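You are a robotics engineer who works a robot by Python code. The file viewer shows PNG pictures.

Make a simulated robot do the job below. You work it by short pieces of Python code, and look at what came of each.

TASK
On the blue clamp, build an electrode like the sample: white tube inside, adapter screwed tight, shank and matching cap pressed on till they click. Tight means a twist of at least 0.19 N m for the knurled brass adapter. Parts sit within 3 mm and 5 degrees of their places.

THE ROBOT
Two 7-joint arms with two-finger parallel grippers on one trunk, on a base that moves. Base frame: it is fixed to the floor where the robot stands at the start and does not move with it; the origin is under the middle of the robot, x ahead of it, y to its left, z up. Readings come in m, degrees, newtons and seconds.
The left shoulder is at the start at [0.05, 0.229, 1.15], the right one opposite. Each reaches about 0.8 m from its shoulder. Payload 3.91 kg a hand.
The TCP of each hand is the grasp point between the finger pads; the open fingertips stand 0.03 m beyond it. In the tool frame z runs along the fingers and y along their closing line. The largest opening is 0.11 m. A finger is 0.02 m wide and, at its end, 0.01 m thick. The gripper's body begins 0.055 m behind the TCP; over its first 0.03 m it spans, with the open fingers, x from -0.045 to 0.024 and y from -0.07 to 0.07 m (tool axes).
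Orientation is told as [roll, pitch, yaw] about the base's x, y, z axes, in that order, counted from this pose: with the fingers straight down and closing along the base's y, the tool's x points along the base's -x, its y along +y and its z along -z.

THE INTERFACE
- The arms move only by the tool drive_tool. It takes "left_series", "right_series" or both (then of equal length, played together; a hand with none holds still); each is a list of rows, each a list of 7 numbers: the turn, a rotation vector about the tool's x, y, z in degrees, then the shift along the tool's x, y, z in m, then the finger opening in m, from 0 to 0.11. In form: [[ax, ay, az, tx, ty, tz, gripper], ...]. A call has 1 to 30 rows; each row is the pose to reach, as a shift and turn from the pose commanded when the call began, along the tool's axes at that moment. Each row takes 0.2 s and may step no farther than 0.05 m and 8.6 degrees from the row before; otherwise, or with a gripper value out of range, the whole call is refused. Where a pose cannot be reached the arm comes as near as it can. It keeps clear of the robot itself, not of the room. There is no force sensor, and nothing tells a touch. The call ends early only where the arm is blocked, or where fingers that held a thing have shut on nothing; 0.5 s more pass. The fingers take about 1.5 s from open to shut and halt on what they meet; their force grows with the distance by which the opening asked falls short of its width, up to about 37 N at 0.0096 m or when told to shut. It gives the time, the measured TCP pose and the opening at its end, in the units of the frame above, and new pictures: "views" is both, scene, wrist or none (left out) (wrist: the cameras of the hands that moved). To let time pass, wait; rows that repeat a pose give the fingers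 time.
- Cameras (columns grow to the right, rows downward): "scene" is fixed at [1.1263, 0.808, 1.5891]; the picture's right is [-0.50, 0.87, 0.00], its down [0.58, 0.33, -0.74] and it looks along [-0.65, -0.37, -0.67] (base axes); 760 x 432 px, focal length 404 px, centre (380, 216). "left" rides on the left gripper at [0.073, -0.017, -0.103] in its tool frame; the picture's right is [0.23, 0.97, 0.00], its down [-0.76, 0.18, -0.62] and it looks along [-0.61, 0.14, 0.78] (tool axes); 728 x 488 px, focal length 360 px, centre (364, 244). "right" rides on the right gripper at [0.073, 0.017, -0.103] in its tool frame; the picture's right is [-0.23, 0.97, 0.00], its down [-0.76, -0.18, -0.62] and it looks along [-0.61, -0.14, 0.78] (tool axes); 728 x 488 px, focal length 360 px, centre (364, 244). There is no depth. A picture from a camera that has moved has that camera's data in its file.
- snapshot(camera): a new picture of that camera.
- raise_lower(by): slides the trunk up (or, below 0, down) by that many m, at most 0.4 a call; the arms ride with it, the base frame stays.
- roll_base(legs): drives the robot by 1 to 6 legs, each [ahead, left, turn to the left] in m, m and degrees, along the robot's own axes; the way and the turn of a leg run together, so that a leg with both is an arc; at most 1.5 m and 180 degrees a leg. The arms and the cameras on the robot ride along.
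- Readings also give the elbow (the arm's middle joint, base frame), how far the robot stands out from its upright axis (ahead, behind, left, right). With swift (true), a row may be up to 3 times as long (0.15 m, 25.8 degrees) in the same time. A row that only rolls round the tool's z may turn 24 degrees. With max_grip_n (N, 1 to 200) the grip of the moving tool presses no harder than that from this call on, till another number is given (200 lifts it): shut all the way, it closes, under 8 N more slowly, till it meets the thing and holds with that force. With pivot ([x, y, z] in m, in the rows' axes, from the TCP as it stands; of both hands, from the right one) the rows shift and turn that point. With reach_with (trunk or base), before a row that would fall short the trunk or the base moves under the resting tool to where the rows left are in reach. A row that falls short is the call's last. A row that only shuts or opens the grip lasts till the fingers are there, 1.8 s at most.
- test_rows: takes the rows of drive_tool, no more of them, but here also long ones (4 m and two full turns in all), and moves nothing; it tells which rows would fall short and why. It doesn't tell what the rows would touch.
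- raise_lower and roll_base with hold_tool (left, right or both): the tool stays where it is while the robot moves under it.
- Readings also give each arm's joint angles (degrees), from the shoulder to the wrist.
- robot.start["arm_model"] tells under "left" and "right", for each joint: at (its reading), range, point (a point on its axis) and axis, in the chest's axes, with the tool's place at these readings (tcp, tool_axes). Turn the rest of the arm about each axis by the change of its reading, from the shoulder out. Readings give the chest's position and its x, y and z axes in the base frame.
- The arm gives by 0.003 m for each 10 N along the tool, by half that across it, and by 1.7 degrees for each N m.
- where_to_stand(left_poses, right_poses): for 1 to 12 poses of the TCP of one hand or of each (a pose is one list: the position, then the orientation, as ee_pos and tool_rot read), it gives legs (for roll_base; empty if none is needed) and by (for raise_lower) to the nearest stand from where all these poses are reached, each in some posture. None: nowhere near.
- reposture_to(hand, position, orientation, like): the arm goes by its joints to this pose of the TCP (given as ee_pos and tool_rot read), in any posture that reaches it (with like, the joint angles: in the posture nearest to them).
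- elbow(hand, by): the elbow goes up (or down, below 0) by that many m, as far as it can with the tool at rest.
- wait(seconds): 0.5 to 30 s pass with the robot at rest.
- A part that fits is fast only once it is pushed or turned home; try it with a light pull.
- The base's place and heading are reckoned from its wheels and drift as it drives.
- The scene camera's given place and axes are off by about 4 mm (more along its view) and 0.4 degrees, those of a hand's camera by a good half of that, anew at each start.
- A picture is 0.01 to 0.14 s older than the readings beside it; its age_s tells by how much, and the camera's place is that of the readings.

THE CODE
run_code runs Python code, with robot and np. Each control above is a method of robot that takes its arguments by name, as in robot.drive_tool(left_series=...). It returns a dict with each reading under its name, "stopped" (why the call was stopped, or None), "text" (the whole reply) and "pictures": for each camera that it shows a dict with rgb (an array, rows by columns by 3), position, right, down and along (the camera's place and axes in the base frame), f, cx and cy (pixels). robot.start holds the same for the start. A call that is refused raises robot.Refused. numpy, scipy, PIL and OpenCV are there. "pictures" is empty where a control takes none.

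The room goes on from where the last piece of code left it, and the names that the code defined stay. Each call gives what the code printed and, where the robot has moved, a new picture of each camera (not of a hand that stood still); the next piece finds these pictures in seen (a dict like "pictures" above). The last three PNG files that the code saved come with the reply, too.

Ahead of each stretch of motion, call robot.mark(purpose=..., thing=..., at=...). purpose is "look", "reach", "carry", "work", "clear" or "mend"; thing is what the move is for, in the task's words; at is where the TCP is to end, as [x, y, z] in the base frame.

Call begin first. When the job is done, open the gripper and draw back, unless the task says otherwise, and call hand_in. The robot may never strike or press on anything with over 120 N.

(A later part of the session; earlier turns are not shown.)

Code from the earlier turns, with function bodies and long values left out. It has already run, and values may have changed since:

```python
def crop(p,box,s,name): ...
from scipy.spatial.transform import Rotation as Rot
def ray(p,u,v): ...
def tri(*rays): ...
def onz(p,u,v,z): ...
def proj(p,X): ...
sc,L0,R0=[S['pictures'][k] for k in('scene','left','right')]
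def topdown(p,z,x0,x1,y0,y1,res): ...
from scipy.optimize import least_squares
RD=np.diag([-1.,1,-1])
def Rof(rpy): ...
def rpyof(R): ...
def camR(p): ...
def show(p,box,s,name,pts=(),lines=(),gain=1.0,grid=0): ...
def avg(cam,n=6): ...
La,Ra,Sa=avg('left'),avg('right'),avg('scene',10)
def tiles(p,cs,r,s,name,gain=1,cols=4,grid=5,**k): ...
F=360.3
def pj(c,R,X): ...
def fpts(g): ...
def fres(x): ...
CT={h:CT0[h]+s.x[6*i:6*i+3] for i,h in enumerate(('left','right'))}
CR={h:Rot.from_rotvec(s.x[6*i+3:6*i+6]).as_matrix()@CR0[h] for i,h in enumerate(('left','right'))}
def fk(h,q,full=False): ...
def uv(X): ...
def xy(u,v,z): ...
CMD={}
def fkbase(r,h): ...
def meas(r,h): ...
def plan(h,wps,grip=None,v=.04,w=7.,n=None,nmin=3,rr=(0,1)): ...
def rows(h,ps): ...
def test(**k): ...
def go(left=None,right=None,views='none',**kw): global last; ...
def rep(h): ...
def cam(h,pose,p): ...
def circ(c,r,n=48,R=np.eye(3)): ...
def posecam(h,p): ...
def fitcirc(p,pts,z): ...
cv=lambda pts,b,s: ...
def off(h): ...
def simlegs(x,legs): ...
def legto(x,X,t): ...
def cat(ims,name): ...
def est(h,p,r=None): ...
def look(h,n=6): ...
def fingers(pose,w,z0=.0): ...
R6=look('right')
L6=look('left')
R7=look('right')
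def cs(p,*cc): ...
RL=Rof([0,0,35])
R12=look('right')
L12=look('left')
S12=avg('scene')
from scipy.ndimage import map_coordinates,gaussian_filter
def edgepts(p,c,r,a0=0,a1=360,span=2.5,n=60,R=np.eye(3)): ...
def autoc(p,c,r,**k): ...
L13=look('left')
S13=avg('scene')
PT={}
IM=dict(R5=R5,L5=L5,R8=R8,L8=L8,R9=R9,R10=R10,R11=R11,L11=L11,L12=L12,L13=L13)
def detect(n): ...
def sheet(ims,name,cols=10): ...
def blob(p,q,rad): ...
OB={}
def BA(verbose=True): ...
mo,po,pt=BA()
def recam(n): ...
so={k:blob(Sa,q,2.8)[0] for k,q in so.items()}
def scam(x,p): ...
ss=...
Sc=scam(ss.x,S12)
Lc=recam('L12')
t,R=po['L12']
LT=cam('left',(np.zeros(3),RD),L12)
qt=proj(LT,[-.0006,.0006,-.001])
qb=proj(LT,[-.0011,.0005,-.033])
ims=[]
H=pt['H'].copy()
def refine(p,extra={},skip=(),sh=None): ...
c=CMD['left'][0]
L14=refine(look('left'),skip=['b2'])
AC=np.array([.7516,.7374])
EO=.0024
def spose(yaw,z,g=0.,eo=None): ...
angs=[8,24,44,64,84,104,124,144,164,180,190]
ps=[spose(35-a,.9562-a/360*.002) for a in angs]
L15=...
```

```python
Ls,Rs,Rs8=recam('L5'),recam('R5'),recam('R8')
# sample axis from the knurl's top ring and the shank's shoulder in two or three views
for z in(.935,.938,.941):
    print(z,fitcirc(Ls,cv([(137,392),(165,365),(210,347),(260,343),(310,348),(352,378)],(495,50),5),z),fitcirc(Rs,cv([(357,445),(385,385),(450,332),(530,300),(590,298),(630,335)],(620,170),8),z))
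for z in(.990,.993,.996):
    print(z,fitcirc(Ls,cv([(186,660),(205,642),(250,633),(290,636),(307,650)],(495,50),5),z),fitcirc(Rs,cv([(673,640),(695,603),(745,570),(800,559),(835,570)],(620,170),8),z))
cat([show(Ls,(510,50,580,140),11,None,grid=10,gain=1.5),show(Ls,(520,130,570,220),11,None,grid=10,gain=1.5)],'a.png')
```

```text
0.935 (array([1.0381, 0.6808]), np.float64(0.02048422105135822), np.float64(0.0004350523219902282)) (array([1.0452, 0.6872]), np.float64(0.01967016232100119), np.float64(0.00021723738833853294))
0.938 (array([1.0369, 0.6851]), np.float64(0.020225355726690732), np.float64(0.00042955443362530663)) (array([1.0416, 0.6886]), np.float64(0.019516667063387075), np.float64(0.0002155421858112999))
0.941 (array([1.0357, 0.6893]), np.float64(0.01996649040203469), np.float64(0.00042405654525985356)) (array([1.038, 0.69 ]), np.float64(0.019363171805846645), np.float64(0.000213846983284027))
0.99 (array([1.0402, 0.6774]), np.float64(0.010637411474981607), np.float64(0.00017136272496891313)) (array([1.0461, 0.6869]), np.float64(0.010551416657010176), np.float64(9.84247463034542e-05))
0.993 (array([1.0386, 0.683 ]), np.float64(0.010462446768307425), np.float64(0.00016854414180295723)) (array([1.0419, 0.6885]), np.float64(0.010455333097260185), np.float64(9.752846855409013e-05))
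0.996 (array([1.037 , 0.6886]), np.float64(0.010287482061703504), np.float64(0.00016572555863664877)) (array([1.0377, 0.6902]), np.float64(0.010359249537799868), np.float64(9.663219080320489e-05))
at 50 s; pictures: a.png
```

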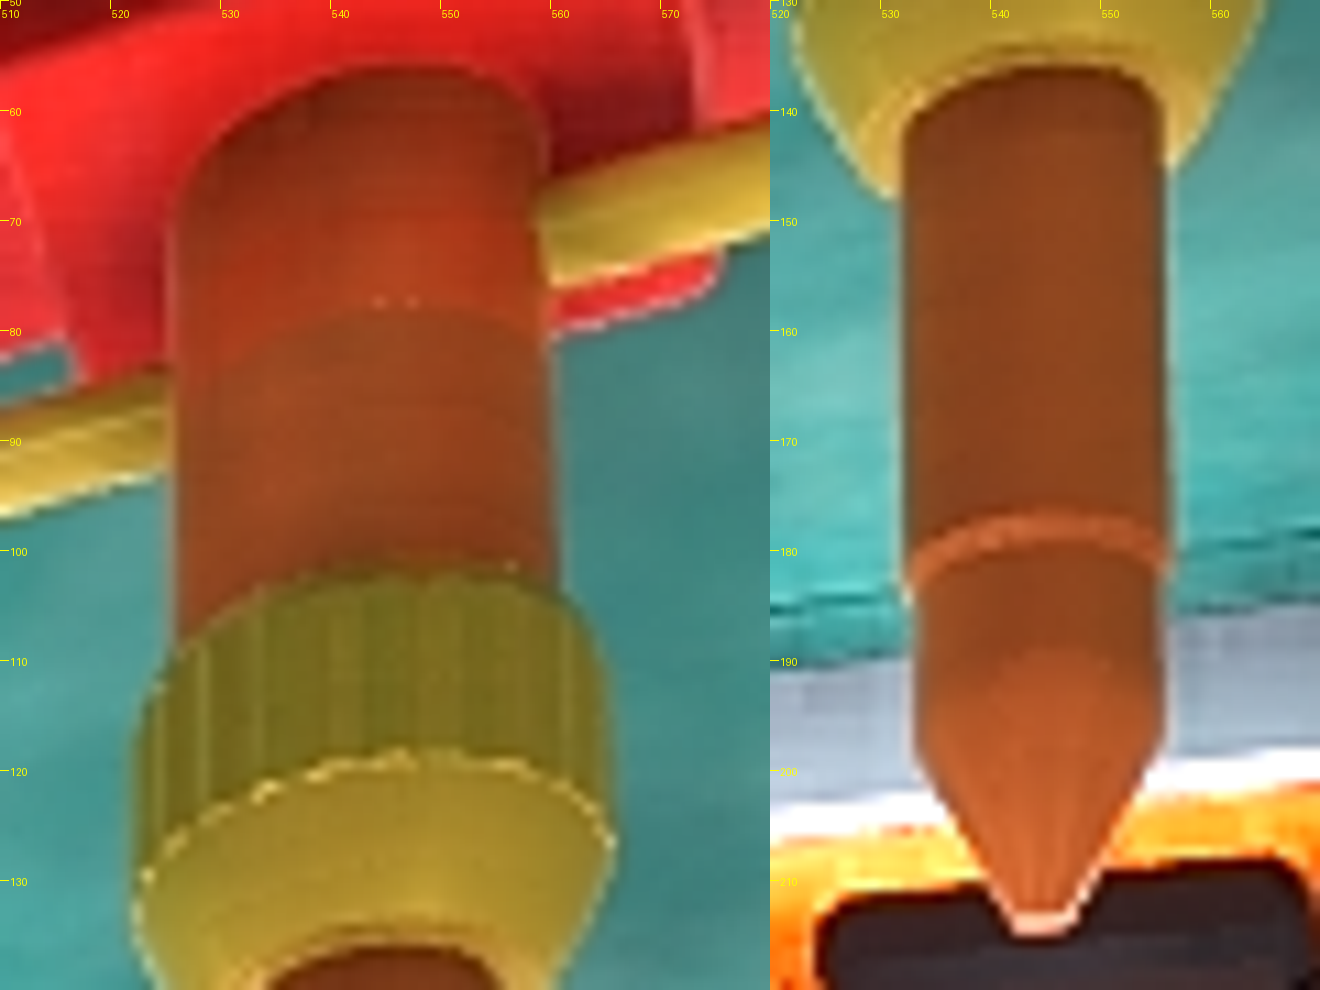

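```python
SA=np.array([1.0358,.6907])
def ringz(p,ax,q,r):
    o,d=ray(p,*q);a=d[:2]@d[:2];b=2*d[:2]@(o[:2]-ax);c_=(o[:2]-ax)@(o[:2]-ax)-r*r
    s=(-b-np.sqrt(max(0,b*b-4*a*c_)))/(2*a);return round(float(o[2]+s*d[2]),4)
for n,q,r_ in(('holder foot',(547,55.8),.016),('holder seam',(546,77.5),.016),('adapter bottom',(547,101.8),.0187),('knurl top',(547,118.3),.019),('adapter top',(546,133.2),.014),('shank bottom',(546,135.8),.0103),('shank shoulder',(545,176.5),.0103),('cap bottom',(545,178.8),.009),('tip',(544.7,214),0)):
    print(n,ringz(Ls,SA,q,r_))
print('own holder foot',ringz(Ls,H[:2],(268,27.3),.016),'shoulder',ringz(Ls,H[:2],(262,71.3),.016))
LT=cam('left',(np.zeros(3),RD),L15)
for n,q,r_ in(('bottom',(371,135),.0187),('knurl top',(370,156.5),.019),('top',(371,188.8),.014)):print(n,ringz(LT,np.array([-.0024,0]),q,r_))
print('cap A',tri(ray(recam('R6'),73.3,308.5),ray(recam('L6'),200.7,189.5),ray(recam('R12'),132,306)))
cat([show(L13,(270,0,490,175),3,None,grid=10),show(L15,(270,0,490,175),3,None,grid=10)],'a.png')
```

```text
holder foot 0.8653
holder seam 0.892
adapter bottom 0.9227
knurl top 0.9414
adapter top 0.9541
shank bottom 0.9544
shank shoulder 0.9973
cap bottom 0.9989
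tip 1.0298
own holder foot 0.8648 shoulder 0.9191
bottom -0.0313
knurl top -0.0117
top 0.0012
cap A (array([0.3769, 0.3094, 0.8466]), [0.0004798573627635386, 0.00030108062309237165, 0.00038349420422630753])
at 50 s; pictures: a.png
```

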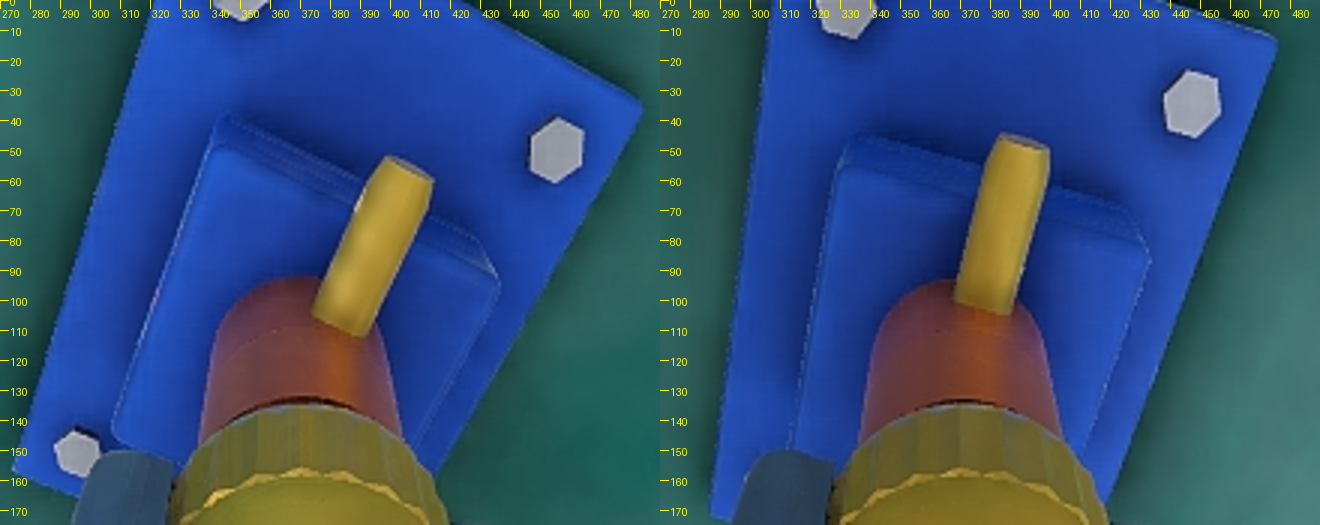

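```python
S15=avg('scene',10)
def sil(p,c,r,z0,z1,span=3,n=15):
    "lateral offset (m, + = picture right) and radius of an upright cylinder from its two outlines"
    im=gaussian_filter(np.asarray(p['rgb'],float),(.5,.5,0));d=np.r_[c[:2]-p['position'][:2],0];D=np.linalg.norm(d);d/=D
    nn=np.array([-d[1],d[0],0]);nn*=np.sign(nn@p['right']);ang=[]
    for sg in(-1,1):
        A=[]
        for z in np.linspace(z0,z1,n):
            X=np.r_[c[:2],z]+r*(sg*nn*np.sqrt(1-(r/D)**2)-d*r/D);q=proj(p,X);tq=proj(p,X+[0,0,1e-4])-q;nq=np.array([tq[1],-tq[0]]);nq/=np.linalg.norm(nq)
            s=np.arange(-span,span+.01,.1);P=q+s[:,None]*nq
            f=lambda P:np.stack([map_coordinates(im[...,k],[P[:,1]-.5,P[:,0]-.5],order=1) for k in range(3)],1)
            g=np.linalg.norm(f(P+.6*nq)-f(P-.6*nq),axis=1);o,e=ray(p,*P[g.argmax()]);A.append(np.arctan2(e@nn,e@d))
        ang.append(np.median(A))
    return round(1e3*D*np.mean(ang),2),round(1e3*D*np.sin((ang[1]-ang[0])/2),2)
for p in(L13,L14,L15):
    T_=cam('left',(np.zeros(3),RD),p)
    print('holder upper',sil(T_,np.array([-.0024,0]),.016,-.065,-.055),'lower',sil(T_,np.array([-.0024,0]),.016,-.08,-.07),'tube',sil(T_,np.array([-.0024,0]),.004,.0,.015),'ad',autoc(T_,[-.0024,0,.0015],.014)[:2],'sh',autoc(T_,[-.0024,0,-.040],.016,a0=165,a1=220,span=1.5)[:2])
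cat([show(scam(ss.x,q),(428,345,462,380),20,None,grid=5,gain=1.3,lines=cs(scam(ss.x,q),(np.r_[H[:2],.9284],.0187))) for q in(S13,S15)],'a.png')
for q in(S13,S15):print(q['rgb'][356:372,443:447].mean(1).round().T)
```

```text
holder upper (np.float64(0.0), np.float64(16.14)) lower (np.float64(0.08), np.float64(16.18)) tube (np.float64(-0.35), np.float64(4.05)) ad (array([-0.0024, -0.    ,  0.0015]), np.float64(0.01402)) sh (array([ 0.0018,  0.0011, -0.04  ]), np.float64(0.01981))
holder upper (np.float64(0.0), np.float64(16.14)) lower (np.float64(0.05), np.float64(16.2)) tube (np.float64(-0.35), np.float64(4.04)) ad (array([-0.0024, -0.    ,  0.0015]), np.float64(0.01403)) sh (array([ 0.0018,  0.0011, -0.04  ]), np.float64(0.01982))
holder upper (np.float64(-0.0), np.float64(16.14)) lower (np.float64(0.02), np.float64(16.17)) tube (np.float64(0.38), np.float64(4.08)) ad (array([-0.0024,  0.    ,  0.0015]), np.float64(0.01403)) sh (array([-0.0102, -0.0017, -0.04  ]), np.float64(0.00798))
[[95. 93. 91. 90. 83. 75. 77. 76. 78. 86. 56. 74. 87. 86. 86. 86.]
 [78. 76. 76. 76. 71. 65. 68. 67. 69. 72. 31. 38. 46. 43. 42. 42.]
 [24. 23. 23. 25. 24. 20. 24. 24. 28. 40. 10. 20. 28. 26. 26. 26.]]
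[[103. 100.  98.  95. 114.  82.  87.  87.  86.  92.  63.  65.  86.  85.  84.  85.]
 [ 86.  83.  82.  79.  98.  67.  72.  71.  71.  76.  42.  33.  46.  42.  41.  43.]
 [ 26.  25.  25.  23.  45.  18.  26.  26.  28.  41.  19.  15.  28.  25.  24.  26.]]
at 50 s; pictures: a.png
```

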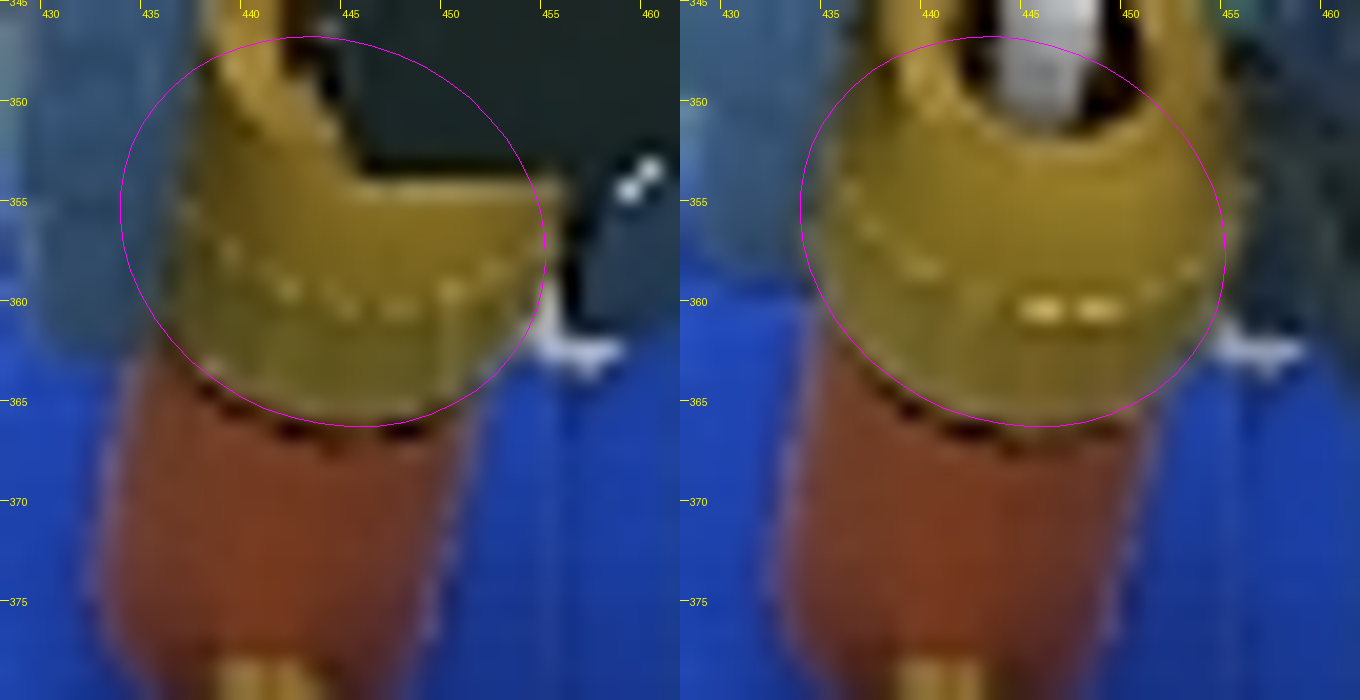

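```python
def rows(h,ps):
    p0,R=CMD[h];out=[];prev=np.zeros(3)
    for p,Q,g in ps:
        rv=Rot.from_matrix(R.T@Q).as_rotvec(degrees=True);n=np.linalg.norm(rv)
        if n>1e-6:
            alt=rv-360*rv/n
            if np.linalg.norm(alt-prev)<np.linalg.norm(rv-prev):rv=alt
        prev=rv;out.append([float(x) for x in list(np.round(rv,6))+list(R.T@(p-p0))+[g]])
    return out
def sweep(a0,a1,step=23.5):
    n=int(np.ceil(abs(a1-a0)/step))+1;w=np.ones(n);w[0]=w[-1]=.5
    s=np.cumsum(w)/w.sum();return [(a0+(a1-a0)*x,x) for x in s]
ps=[spose(a,.9568-.0006*s) for a,s in sweep(-155,-296)]
ps+=[(ps[-1][0],ps[-1][1],.052)]
ps+=[spose(a,.9562+.0025*min(1,3*s),.052,eo=EO*max(0,1-3*s)) for a,s in sweep(-296,35)]
print(len(ps));test(left=ps)
robot.mark(purpose='work',thing='knurled brass adapter',at=[.752,.738,.958])
r=go(left=ps,max_grip_n=10)
L16=refine(look('left'),skip=['b2'])
def adz(p):
    "height of the adapter's top, from its rim, taking it as coaxial with the holder"
    z=p['pose'][0][2]
    best=None
    for z0 in z+np.arange(-.006,.0041,.001):
        try:c_,r_,sd,n=autoc(p,np.r_[H[:2],z0],.01402)
        except Exception: continue
        if abs(r_-.014)<.0004 and n>45 and (best is None or sd<best[2]):best=(c_,r_,sd)
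    o,d=ray(p,*proj(p,best[0]));s=(H[:2]-o[:2])@d[:2]/(d[:2]@d[:2]);X=o+s*d
    return round(X[2],5),((X-H)[:2]*1e3).round(2)
print('adapter top before',adz(L14),'now',adz(L16))
cat([show(L14,(290,100,450,290),4,None,grid=10),show(L16,(290,100,450,290),4,None,grid=10,pts=[proj(L16,PT['TT'])])],'a.png')
```

```text
24
every row is in reach
left t 55.2 cmd [0.7516 0.7374 0.9587] [ 0.  0. 35.] meas [0.7538, 0.7372, 0.9565] [0.2, 0.1, 35.3] w 0.0519 
   fk [0.7519 0.7381 0.9577] [ 0.2   0.04 35.31] q [-50.9, 146.6, 41.8, 117.2, 112.0, -56.7, 163.8] chest [0.4329, 1.0276, 1.15]
left est [0.7532 0.737  0.957 ] [ 0.19  0.06 35.34] est-cmd mm [ 1.6 -0.4 -1.7]
refined [0.7524 0.7372 0.9578] [ 0.18  0.05 35.39] ['b0', 'r0'] [ 0.1 -0.3  0.   0.5] -cmd [ 0.8 -0.2 -0.9]
adapter top before (np.float64(0.96164), array([-0.02,  0.02])) now (np.float64(0.96004), array([ 0.14, -0.12]))
at 55 s; pictures: scene, left, a.png
```

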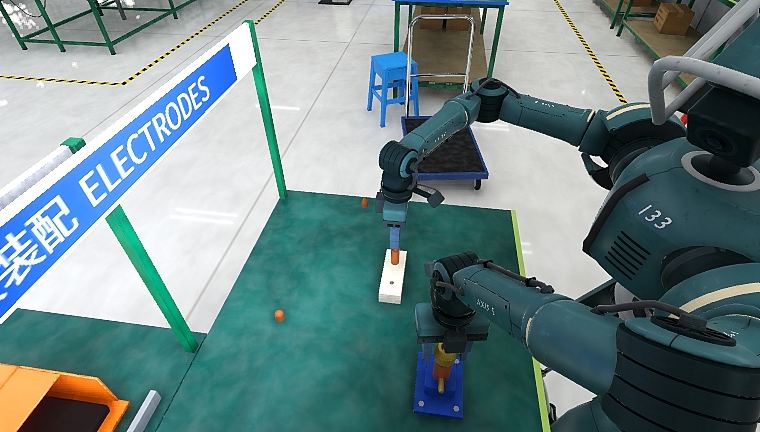

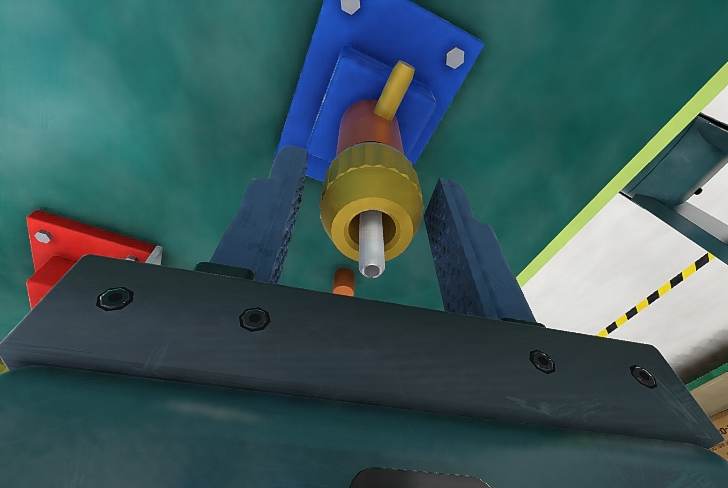

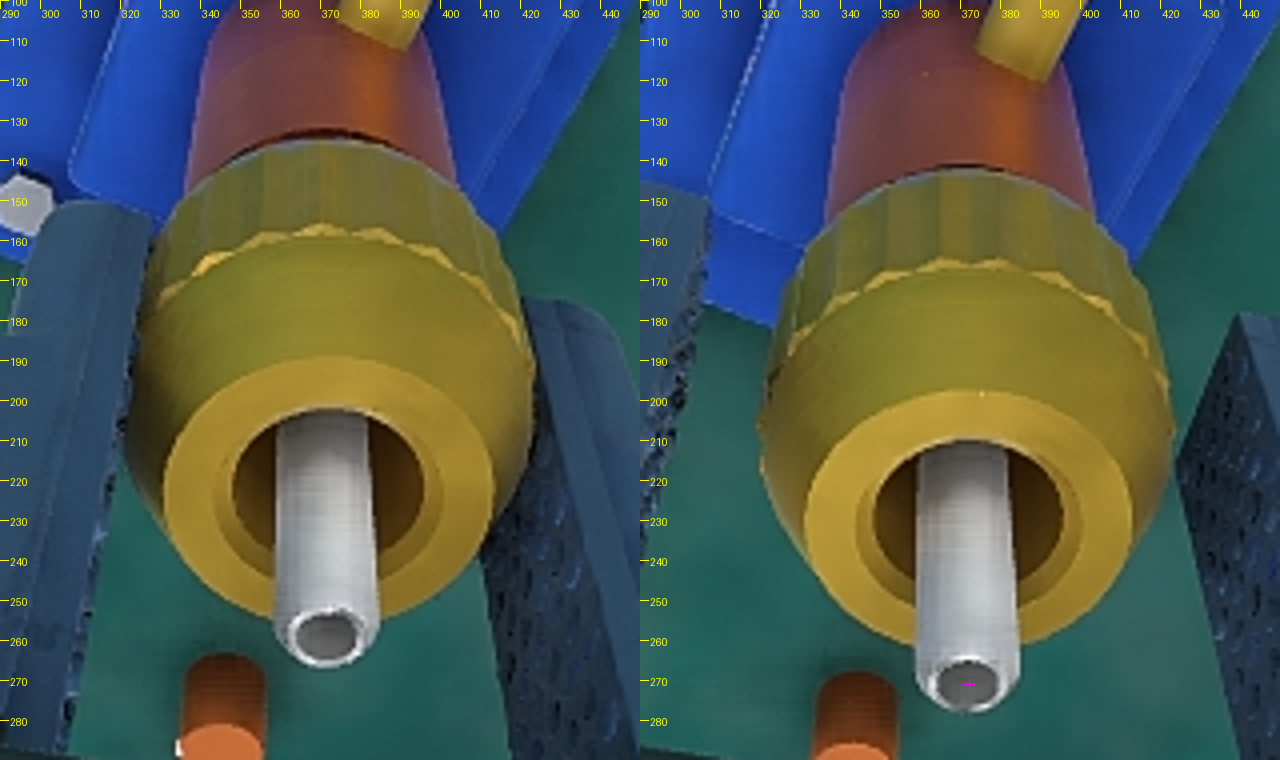

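```python
EO=0.;AC=np.array([.7514,.7374])
def stroke(a1=-296,dz=.0017):
    z=CMD['left'][0][2];a0=rpyof(CMD['left'][1])[2]
    ps=[(CMD['left'][0],CMD['left'][1],0.)]+[spose(a,z-dz*s) for a,s in sweep(a0,a1)]
    robot.mark(purpose='work',thing='knurled brass adapter',at=[.752,.738,round(float(z-dz),4)])
    go(left=ps);return refine(look('left'))
def back(a1=35,a0=-296):
    z=CMD['left'][0][2]
    ps=[(CMD['left'][0],CMD['left'][1],.05)]+[spose(a,z,.05) for a,s in sweep(a0,a1)]
    go(left=ps);return refine(look('left'),skip=['b2'])
L17=stroke()
print(adz(L17))
cat([show(L16,(310,130,440,290),5,None,grid=10),show(L17,(310,130,440,290),5,None,grid=10,pts=[proj(L17,PT['TT'])])],'a.png')
```

```text
left t 60.2 cmd [0.7514 0.7374 0.957 ] [ 0.  0. 64.] meas [0.7514, 0.7372, 0.9553] [0.1, 0.2, 63.7] w 0.0365 
   fk [0.7514 0.7382 0.9566] [ 0.06  0.24 63.78] q [-61.7, 139.0, 55.4, 117.5, 102.8, -67.3, -163.4] chest [0.4326, 1.0275, 1.1508]
left est [0.7516 0.7371 0.9552] [ 0.07  0.23 63.79] est-cmd mm [ 0.2 -0.3 -1.8]
refined [0.752  0.7379 0.9556] [ 0.06  0.21 63.82] ['b0', 'b2'] [ 0.  -0.6 -0.1  1. ] -cmd [ 0.6  0.5 -1.4]
(np.float64(0.95806), array([ 0.03, -0.01]))
at 60 s; pictures: scene, left, a.png
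```

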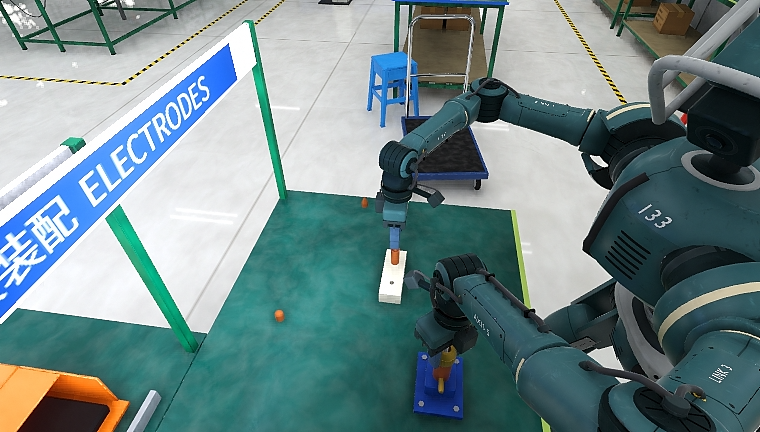

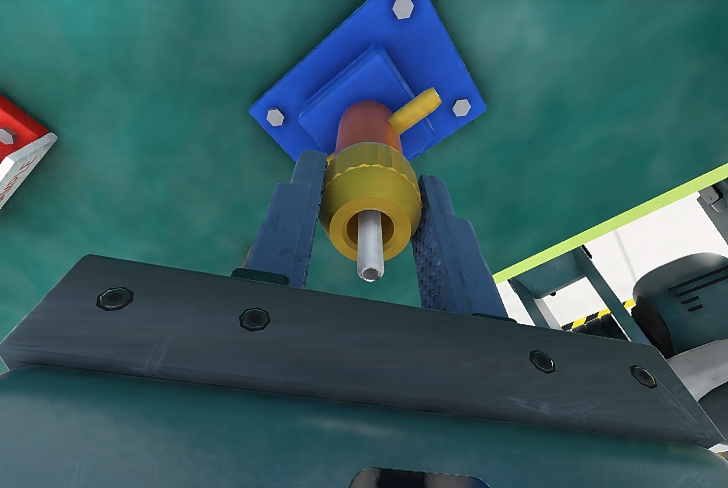

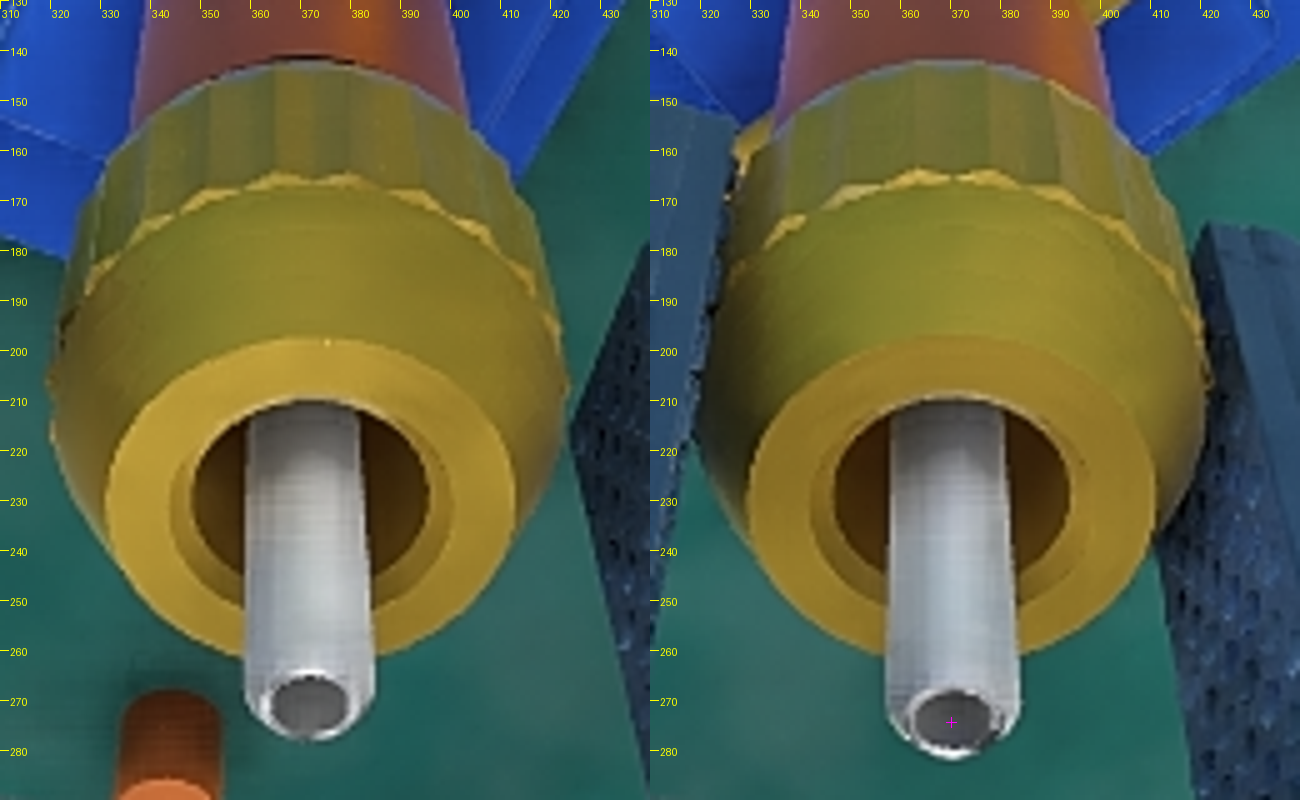

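```python
L18=back();print(adz(L18))
L19=stroke(dz=.0018);print(adz(L19))
cat([show(L18,(310,130,440,290),5,None,grid=10),show(L19,(310,130,440,290),5,None,grid=10,pts=[proj(L19,PT['TT'])])],'a.png')
```

```text
left t 64.4 cmd [0.7514 0.7374 0.957 ] [ 0.  0. 35.] meas [0.7529, 0.737, 0.9556] [0.3, -0.3, 34.9] w 0.0494 
   fk [0.7527 0.7364 0.9565] [ 0.25 -0.17 34.85] q [-51.9, 146.3, 42.8, 116.8, 111.3, -57.6, 163.7] chest [0.4336, 1.0273, 1.1499]
left est [0.7523 0.7364 0.9554] [ 0.24 -0.2  34.85] est-cmd mm [ 0.9 -1.  -1.6]
refined [0.7521 0.7362 0.9559] [ 0.22 -0.21 34.87] ['b0', 'r0'] [ 0.  -0.2 -0.1  0.3] -cmd [ 0.7 -1.2 -1.1]
(np.float64(0.95798), array([ 0.02, -0.02]))
left t 69.2 cmd [0.7514 0.7374 0.9552] [ 0.  0. 64.] meas [0.7522, 0.737, 0.9551] [-0.1, 0.0, 63.8] w 0.0365 
   fk [0.7523 0.7372 0.955 ] [-0.12  0.04 63.92] q [-61.9, 139.3, 55.4, 117.3, 102.6, -67.4, -163.1] chest [0.4335, 1.0273, 1.1504]
left est [0.7519 0.7374 0.9552] [-0.08  0.03 63.86] est-cmd mm [ 0.5 -0.  -0. ]
refined [0.7517 0.7372 0.9545] [-0.08  0.04 63.88] ['b0', 'b2'] [-0.2 -0.4  0.3  0.2] -cmd [ 0.3 -0.2 -0.7]
(np.float64(0.95641), array([ 0.11, -0.02]))
at 69 s; pictures: scene, a.png
```

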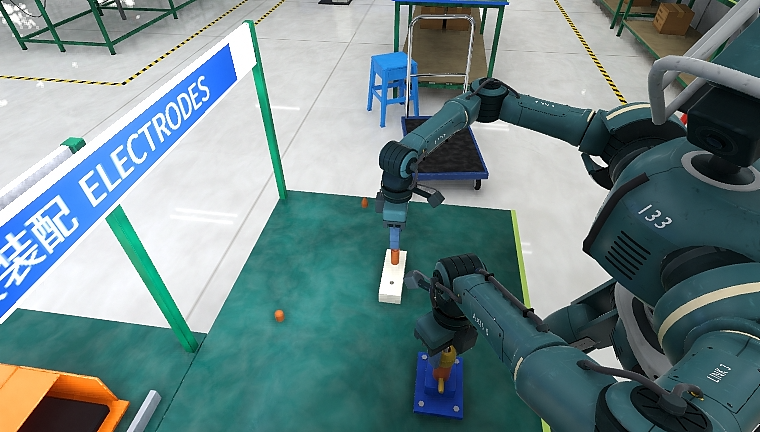

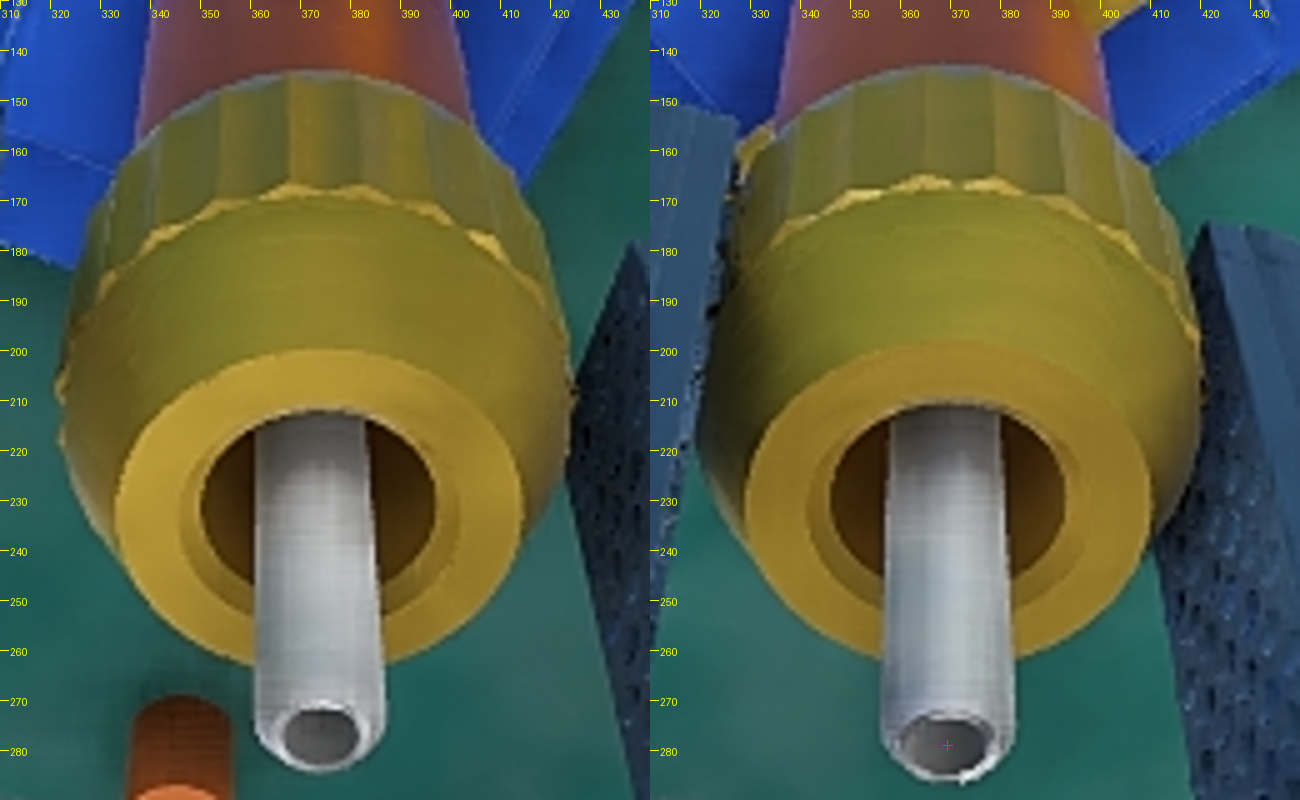

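```python
L20=back();print(adz(L20))
L21=stroke(dz=.0018);print(adz(L21))
cat([show(L20,(310,130,440,290),5,None,grid=10),show(L21,(310,130,440,290),5,None,grid=10,pts=[proj(L21,PT['TT'])])],'a.png')
```

```text
left t 73.3 cmd [0.7514 0.7374 0.9552] [ 0.  0. 35.] meas [0.7523, 0.7374, 0.955] [0.1, -0.2, 35.4] w 0.0504 
   fk [0.7529 0.738  0.9549] [ 0.08 -0.05 35.34] q [-52.1, 145.9, 42.8, 117.3, 110.5, -57.4, 164.7] chest [0.4336, 1.0273, 1.1502]
left est [0.7525 0.7382 0.9549] [ 0.1  -0.14 35.4 ] est-cmd mm [ 1.1  0.8 -0.3]
refined [0.7528 0.7378 0.9546] [ 0.1  -0.14 35.39] ['b0', 'r0'] [-0.1 -0.   0.  -0.1] -cmd [ 1.4  0.4 -0.6]
(np.float64(0.95621), array([ 0.11, -0.09]))
left t 78.2 cmd [0.7514 0.7374 0.9534] [ 0.  0. 64.] meas [0.7522, 0.74, 0.9531] [0.1, -0.1, 63.7] w 0.036 
   fk [0.7523 0.7385 0.9529] [ 0.13 -0.1  63.65] q [-61.6, 139.5, 54.7, 117.3, 103.0, -66.9, -163.6] chest [0.4335, 1.0277, 1.1497]
left est [0.7524 0.7393 0.9531] [ 0.12 -0.09 63.66] est-cmd mm [ 1.   1.9 -0.3]
refined [0.7522 0.7381 0.9526] [ 0.11 -0.08 63.7 ] ['b0', 'b2'] [-0.1 -1.2  0.1  0.7] -cmd [ 0.8  0.7 -0.8]
(np.float64(0.95444), array([ 0.07, -0.01]))
at 78 s; pictures: scene, a.png
```

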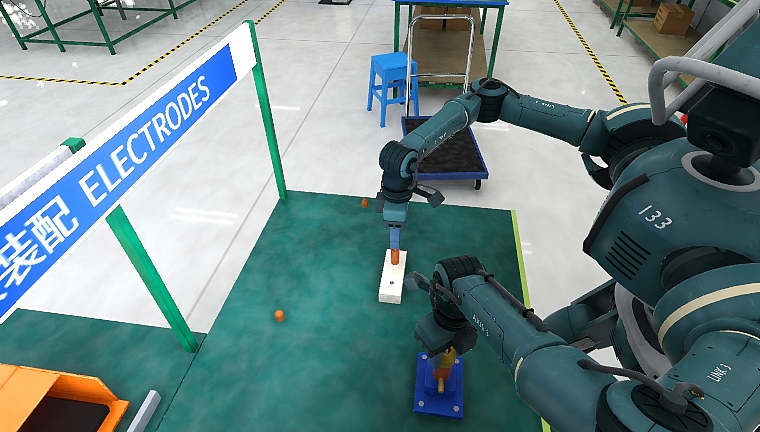

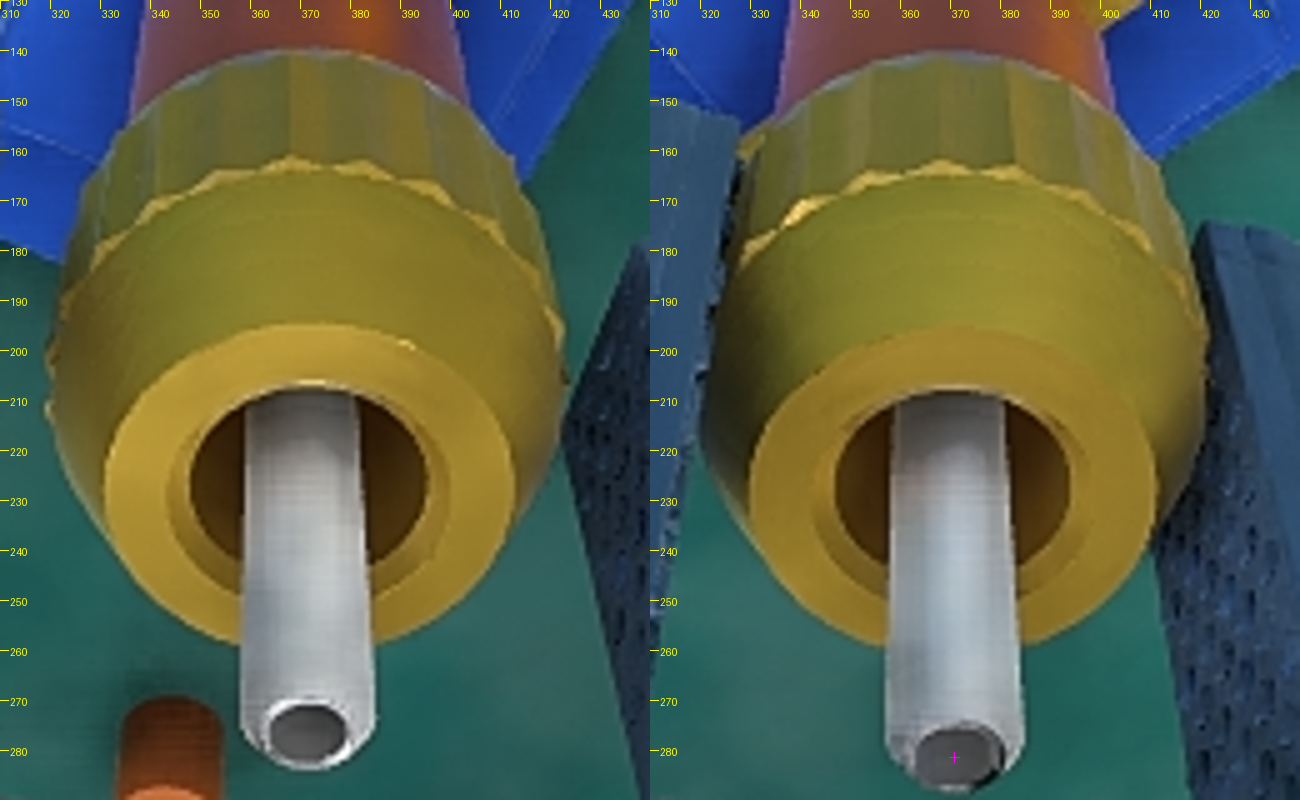

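```python
L22=back();print(adz(L22))
z=CMD['left'][0][2]
robot.mark(purpose='work',thing='knurled brass adapter',at=[.752,.738,.952])
ps=[(CMD['left'][0],CMD['left'][1],0.)]+[spose(35-a,z-.002*a/360) for a in(10,30,52,72,90,106,120,132,142,149,153)]
go(left=ps);L23=refine(look('left'));print(adz(L23))
cat([show(L22,(310,130,440,295),5,None,grid=10),show(L23,(310,130,440,295),5,None,grid=10,pts=[proj(L23,PT['TT'])])],'a.png')
```

```text
left t 82.3 cmd [0.7514 0.7374 0.9534] [ 0.  0. 35.] meas [0.7544, 0.7372, 0.9523] [0.0, 0.0, 35.3] w 0.05 
   fk [0.7533 0.737  0.9527] [-0.03 -0.1  35.36] q [-52.4, 146.0, 42.8, 117.1, 110.2, -57.3, 164.8] chest [0.4335, 1.0273, 1.1495]
left est [0.7542 0.7369 0.9528] [-0.   -0.09 35.33] est-cmd mm [ 2.8 -0.5 -0.6]
refined [0.7532 0.7369 0.9522] [ 0.01 -0.08 35.37] ['b0', 'r0'] [-0.  -0.3  0.3  0.2] -cmd [ 1.8 -0.5 -1.2]
(np.float64(0.95491), array([ 0.21, -0.17]))
left t 86.0 cmd [0.7514 0.7374 0.9525] [   0.    0. -118.] meas [0.7524, 0.7377, 0.9518] [0.0, -0.3, -117.6] w 0.0364 
   fk [0.7525 0.7379 0.9523] [  -0.02   -0.29 -117.52] q [-62.2, 139.0, 55.3, 117.5, 102.2, -67.0, 15.5] chest [0.4334, 1.0272, 1.1501]
left est [0.7521 0.7381 0.952 ] [  -0.03   -0.29 -117.54] est-cmd mm [ 0.7  0.7 -0.6]
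refined [0.752  0.7375 0.9517] [  -0.04   -0.3  -117.5 ] ['b0', 'b2'] [ 0.3  1.3 -0.3 -1. ] -cmd [ 0.6  0.1 -0.9]
(np.float64(0.95375), array([ 0.04, -0.01]))
at 86 s; pictures: scene, left, a.png
```

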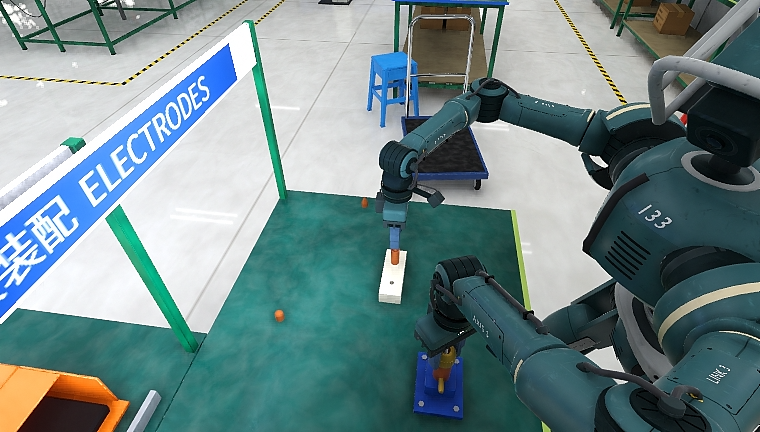

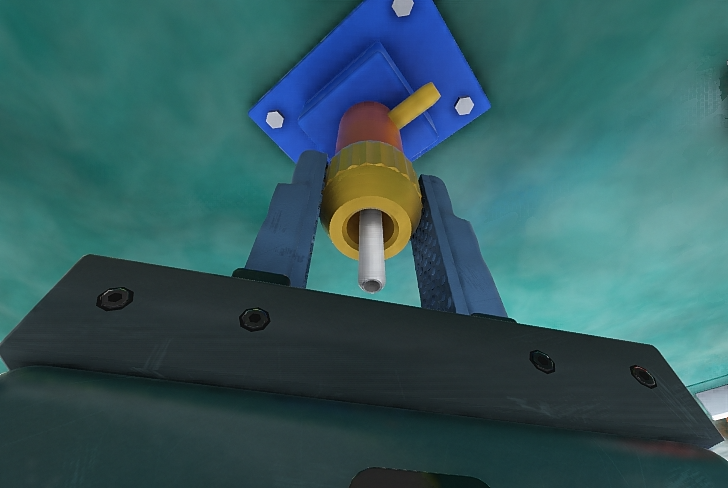

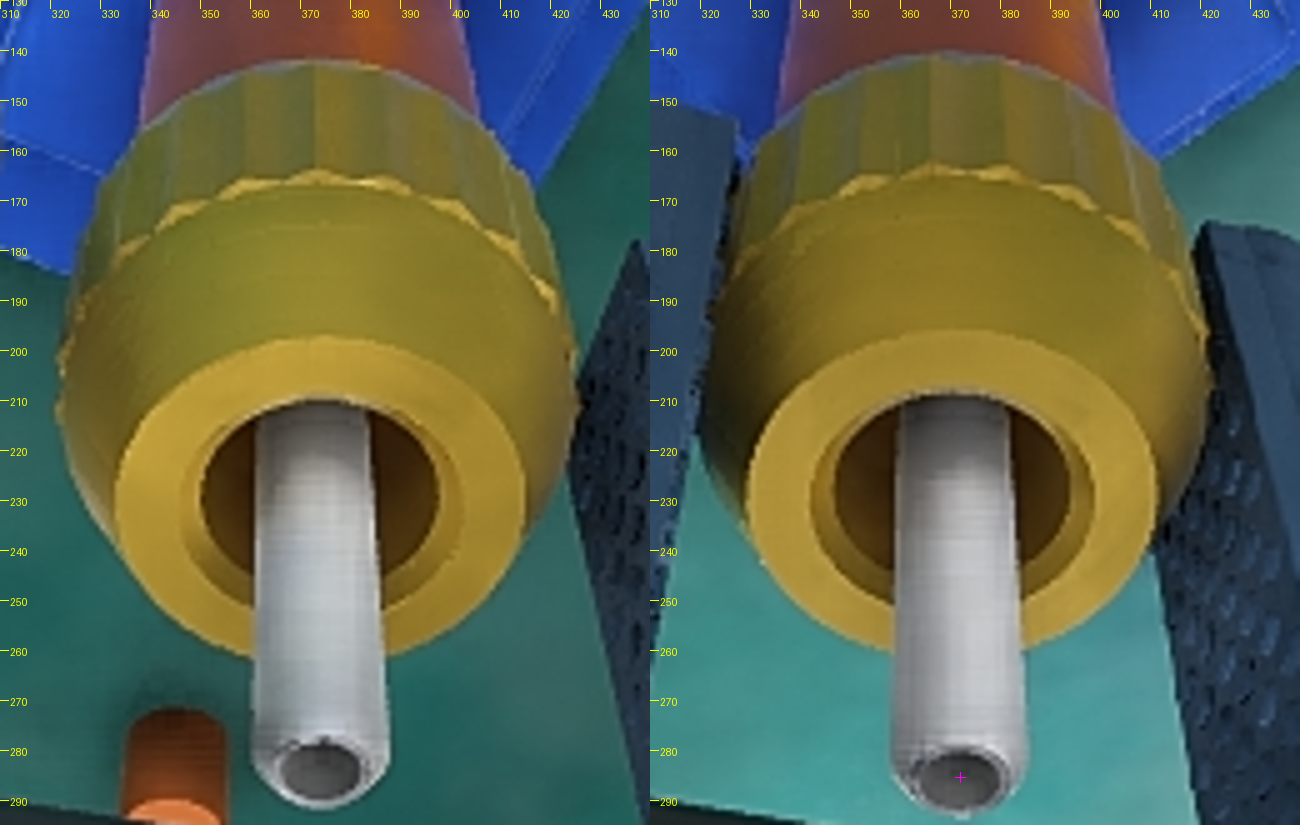

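```python
def phase(p,N=20):
    zt_=adz(p)[0];c_=autoc(p,np.r_[H[:2],zt_],.01402)[0];d=p['position'][:2]-c_[:2];a0=np.arctan2(d[1],d[0])
    a=a0+np.radians(np.linspace(-54,54,400));im=np.asarray(p['rgb'],float)[...,0];best=[]
    for dz in np.arange(-.0145,-.0115,.0002):
        q=proj(p,c_+np.stack([.0189*np.cos(a),.0189*np.sin(a),0*a+dz],1));best.append(map_coordinates(im,[q[:,1]-.5,q[:,0]-.5],order=1))
    v=np.mean(best,0);v=(v-np.polyval(np.polyfit(a-a0,v,3),a-a0))*np.hanning(400)
    Z=(v*np.exp(1j*N*a)).sum();return round(float(np.degrees(np.angle(Z))/N%(360/N)),2),round(abs(Z))
print([phase(L22,N) for N in(18,20,22,24)])
print([phase(p) for p in(L17,L18,L19,L20,L21,L22,L23)])
z=CMD['left'][0][2]
go(left=[spose(a,z) for a in(-119,-121,-124,-127)],max_grip_n=15)
L24=refine(look('left'));print(adz(L24),phase(L24))
cat([show(L23,(310,130,440,295),5,None,grid=10),show(L24,(310,130,440,295),5,None,grid=10,pts=[proj(L24,PT['TT'])])],'a.png')
```

```text
[(1.87, 551), (9.56, 474), (15.61, 1018), (4.12, 1435)]
[(12.76, 708), (16.41, 635), (10.57, 969), (16.34, 476), (5.42, 974), (9.56, 474), (7.1, 307)]
left t 87.0 cmd [0.7514 0.7374 0.9525] [   0.    0. -127.] meas [0.7521, 0.7373, 0.9518] [0.0, -0.1, -126.3] w 0.037 
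   fk [0.7519 0.7377 0.9524] [   0.03   -0.19 -126.41] q [-60.7, 140.0, 53.5, 117.4, 103.3, -65.7, 6.3] chest [0.4333, 1.0274, 1.1497]
left est [0.7525 0.7373 0.9511] [   0.02   -0.19 -126.36] est-cmd mm [ 1.1 -0.1 -1.5]
refined [0.7515 0.7373 0.9512] [   0.     -0.21 -126.32] ['b0', 'b2'] [ 0.   1.2 -0.2 -0.8] -cmd [ 0.1 -0.1 -1.3]
(np.float64(0.95344), array([-0.11,  0.05])) (9.96, 561)
at 87 s; pictures: scene, left, a.png
```

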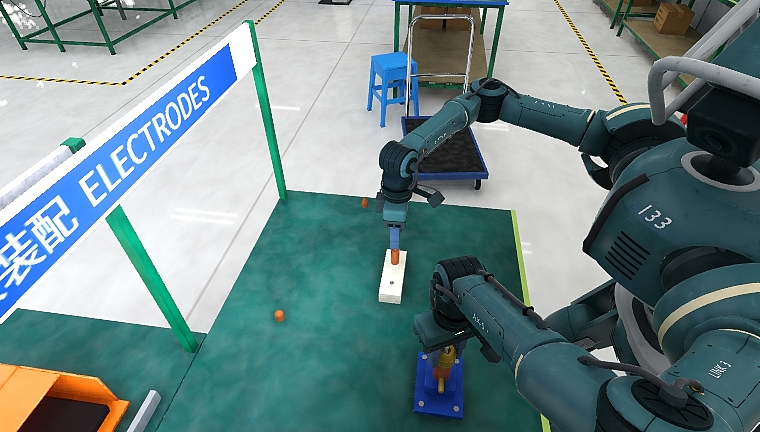

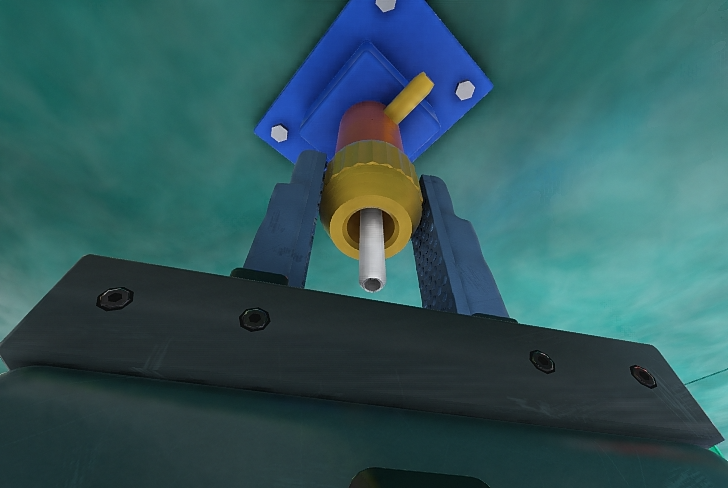

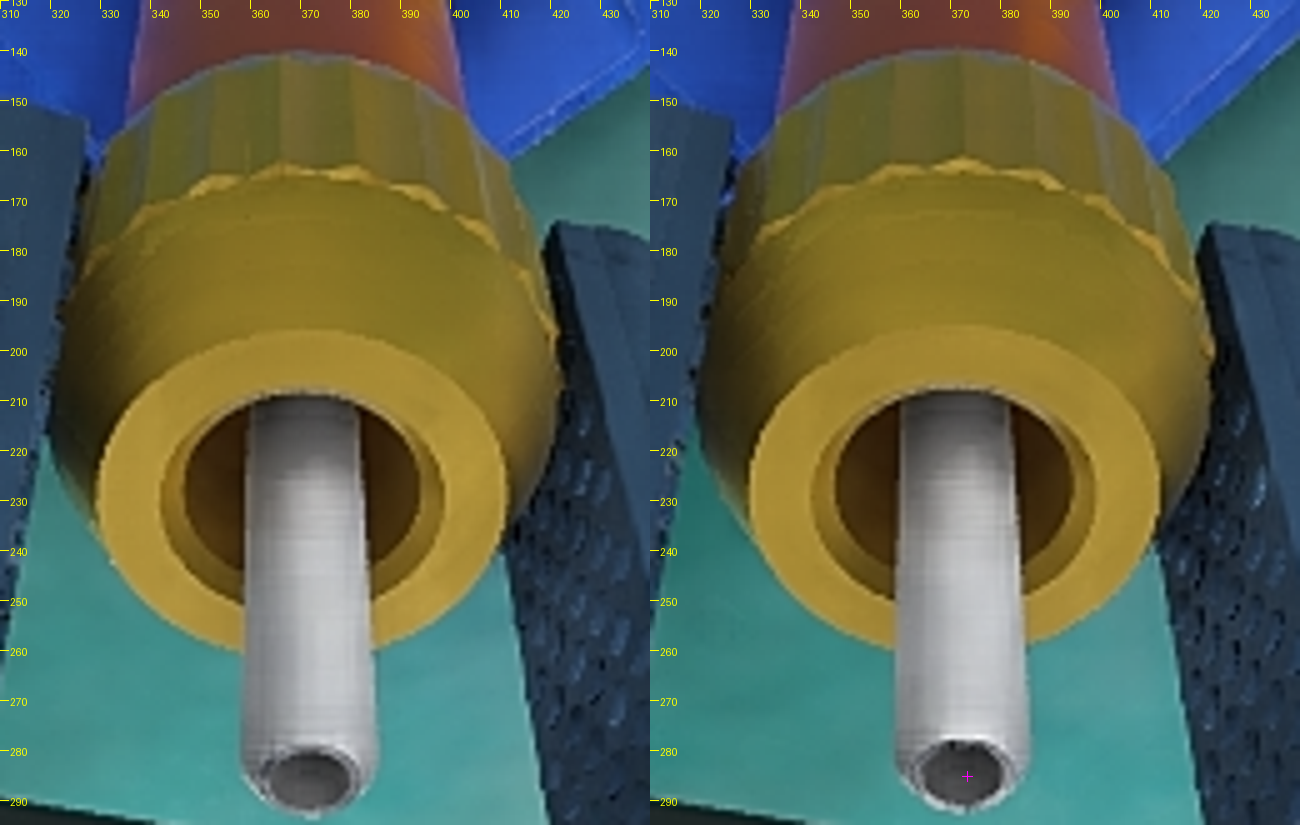

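```python
print([phase(p,24) for p in(L16,L17,L18,L19,L20,L21,L22,L23,L24)])
print([round(rpyof(p['pose'][1])[2],2) for p in(L16,L17,L18,L19,L20,L21,L22,L23,L24)])
R13=look('right')
Sx=PT['S']
for z in(.891,.893,.895):print(z,autoc(recam('R12'),np.r_[Sx[:2],z],.0103))
show(recam('R12'),(335,95,395,180),11,'a.png',grid=10,lines=cs(recam('R12'),(Sx,.0055),(np.r_[Sx[:2],.891],.0103),(np.r_[Sx[:2],.848],.0103)))
```

```text
[(10.19, 1303), (8.67, 1805), (8.48, 1492), (6.88, 1680), (7.08, 1399), (4.36, 1891), (4.12, 1435), (4.8, 1246), (4.22, 1228)]
[np.float64(35.39), np.float64(63.82), np.float64(34.87), np.float64(63.88), np.float64(35.39), np.float64(63.7), np.float64(35.37), np.float64(-117.5), np.float64(-126.32)]
right est [0.5452 0.514  0.9573] [ -0.25   0.12 -65.22] est-cmd mm [-1.1  0.8 -0.1]
0.891 (array([0.5455, 0.5129, 0.891 ]), np.float64(0.01056), np.float64(0.00013), 56)
0.893 (array([0.5454, 0.5138, 0.893 ]), np.float64(0.01045), np.float64(0.00014), 57)
0.895 (array([0.5452, 0.5147, 0.895 ]), np.float64(0.01032), np.float64(0.00014), 57)
at 87 s; pictures: a.png
```

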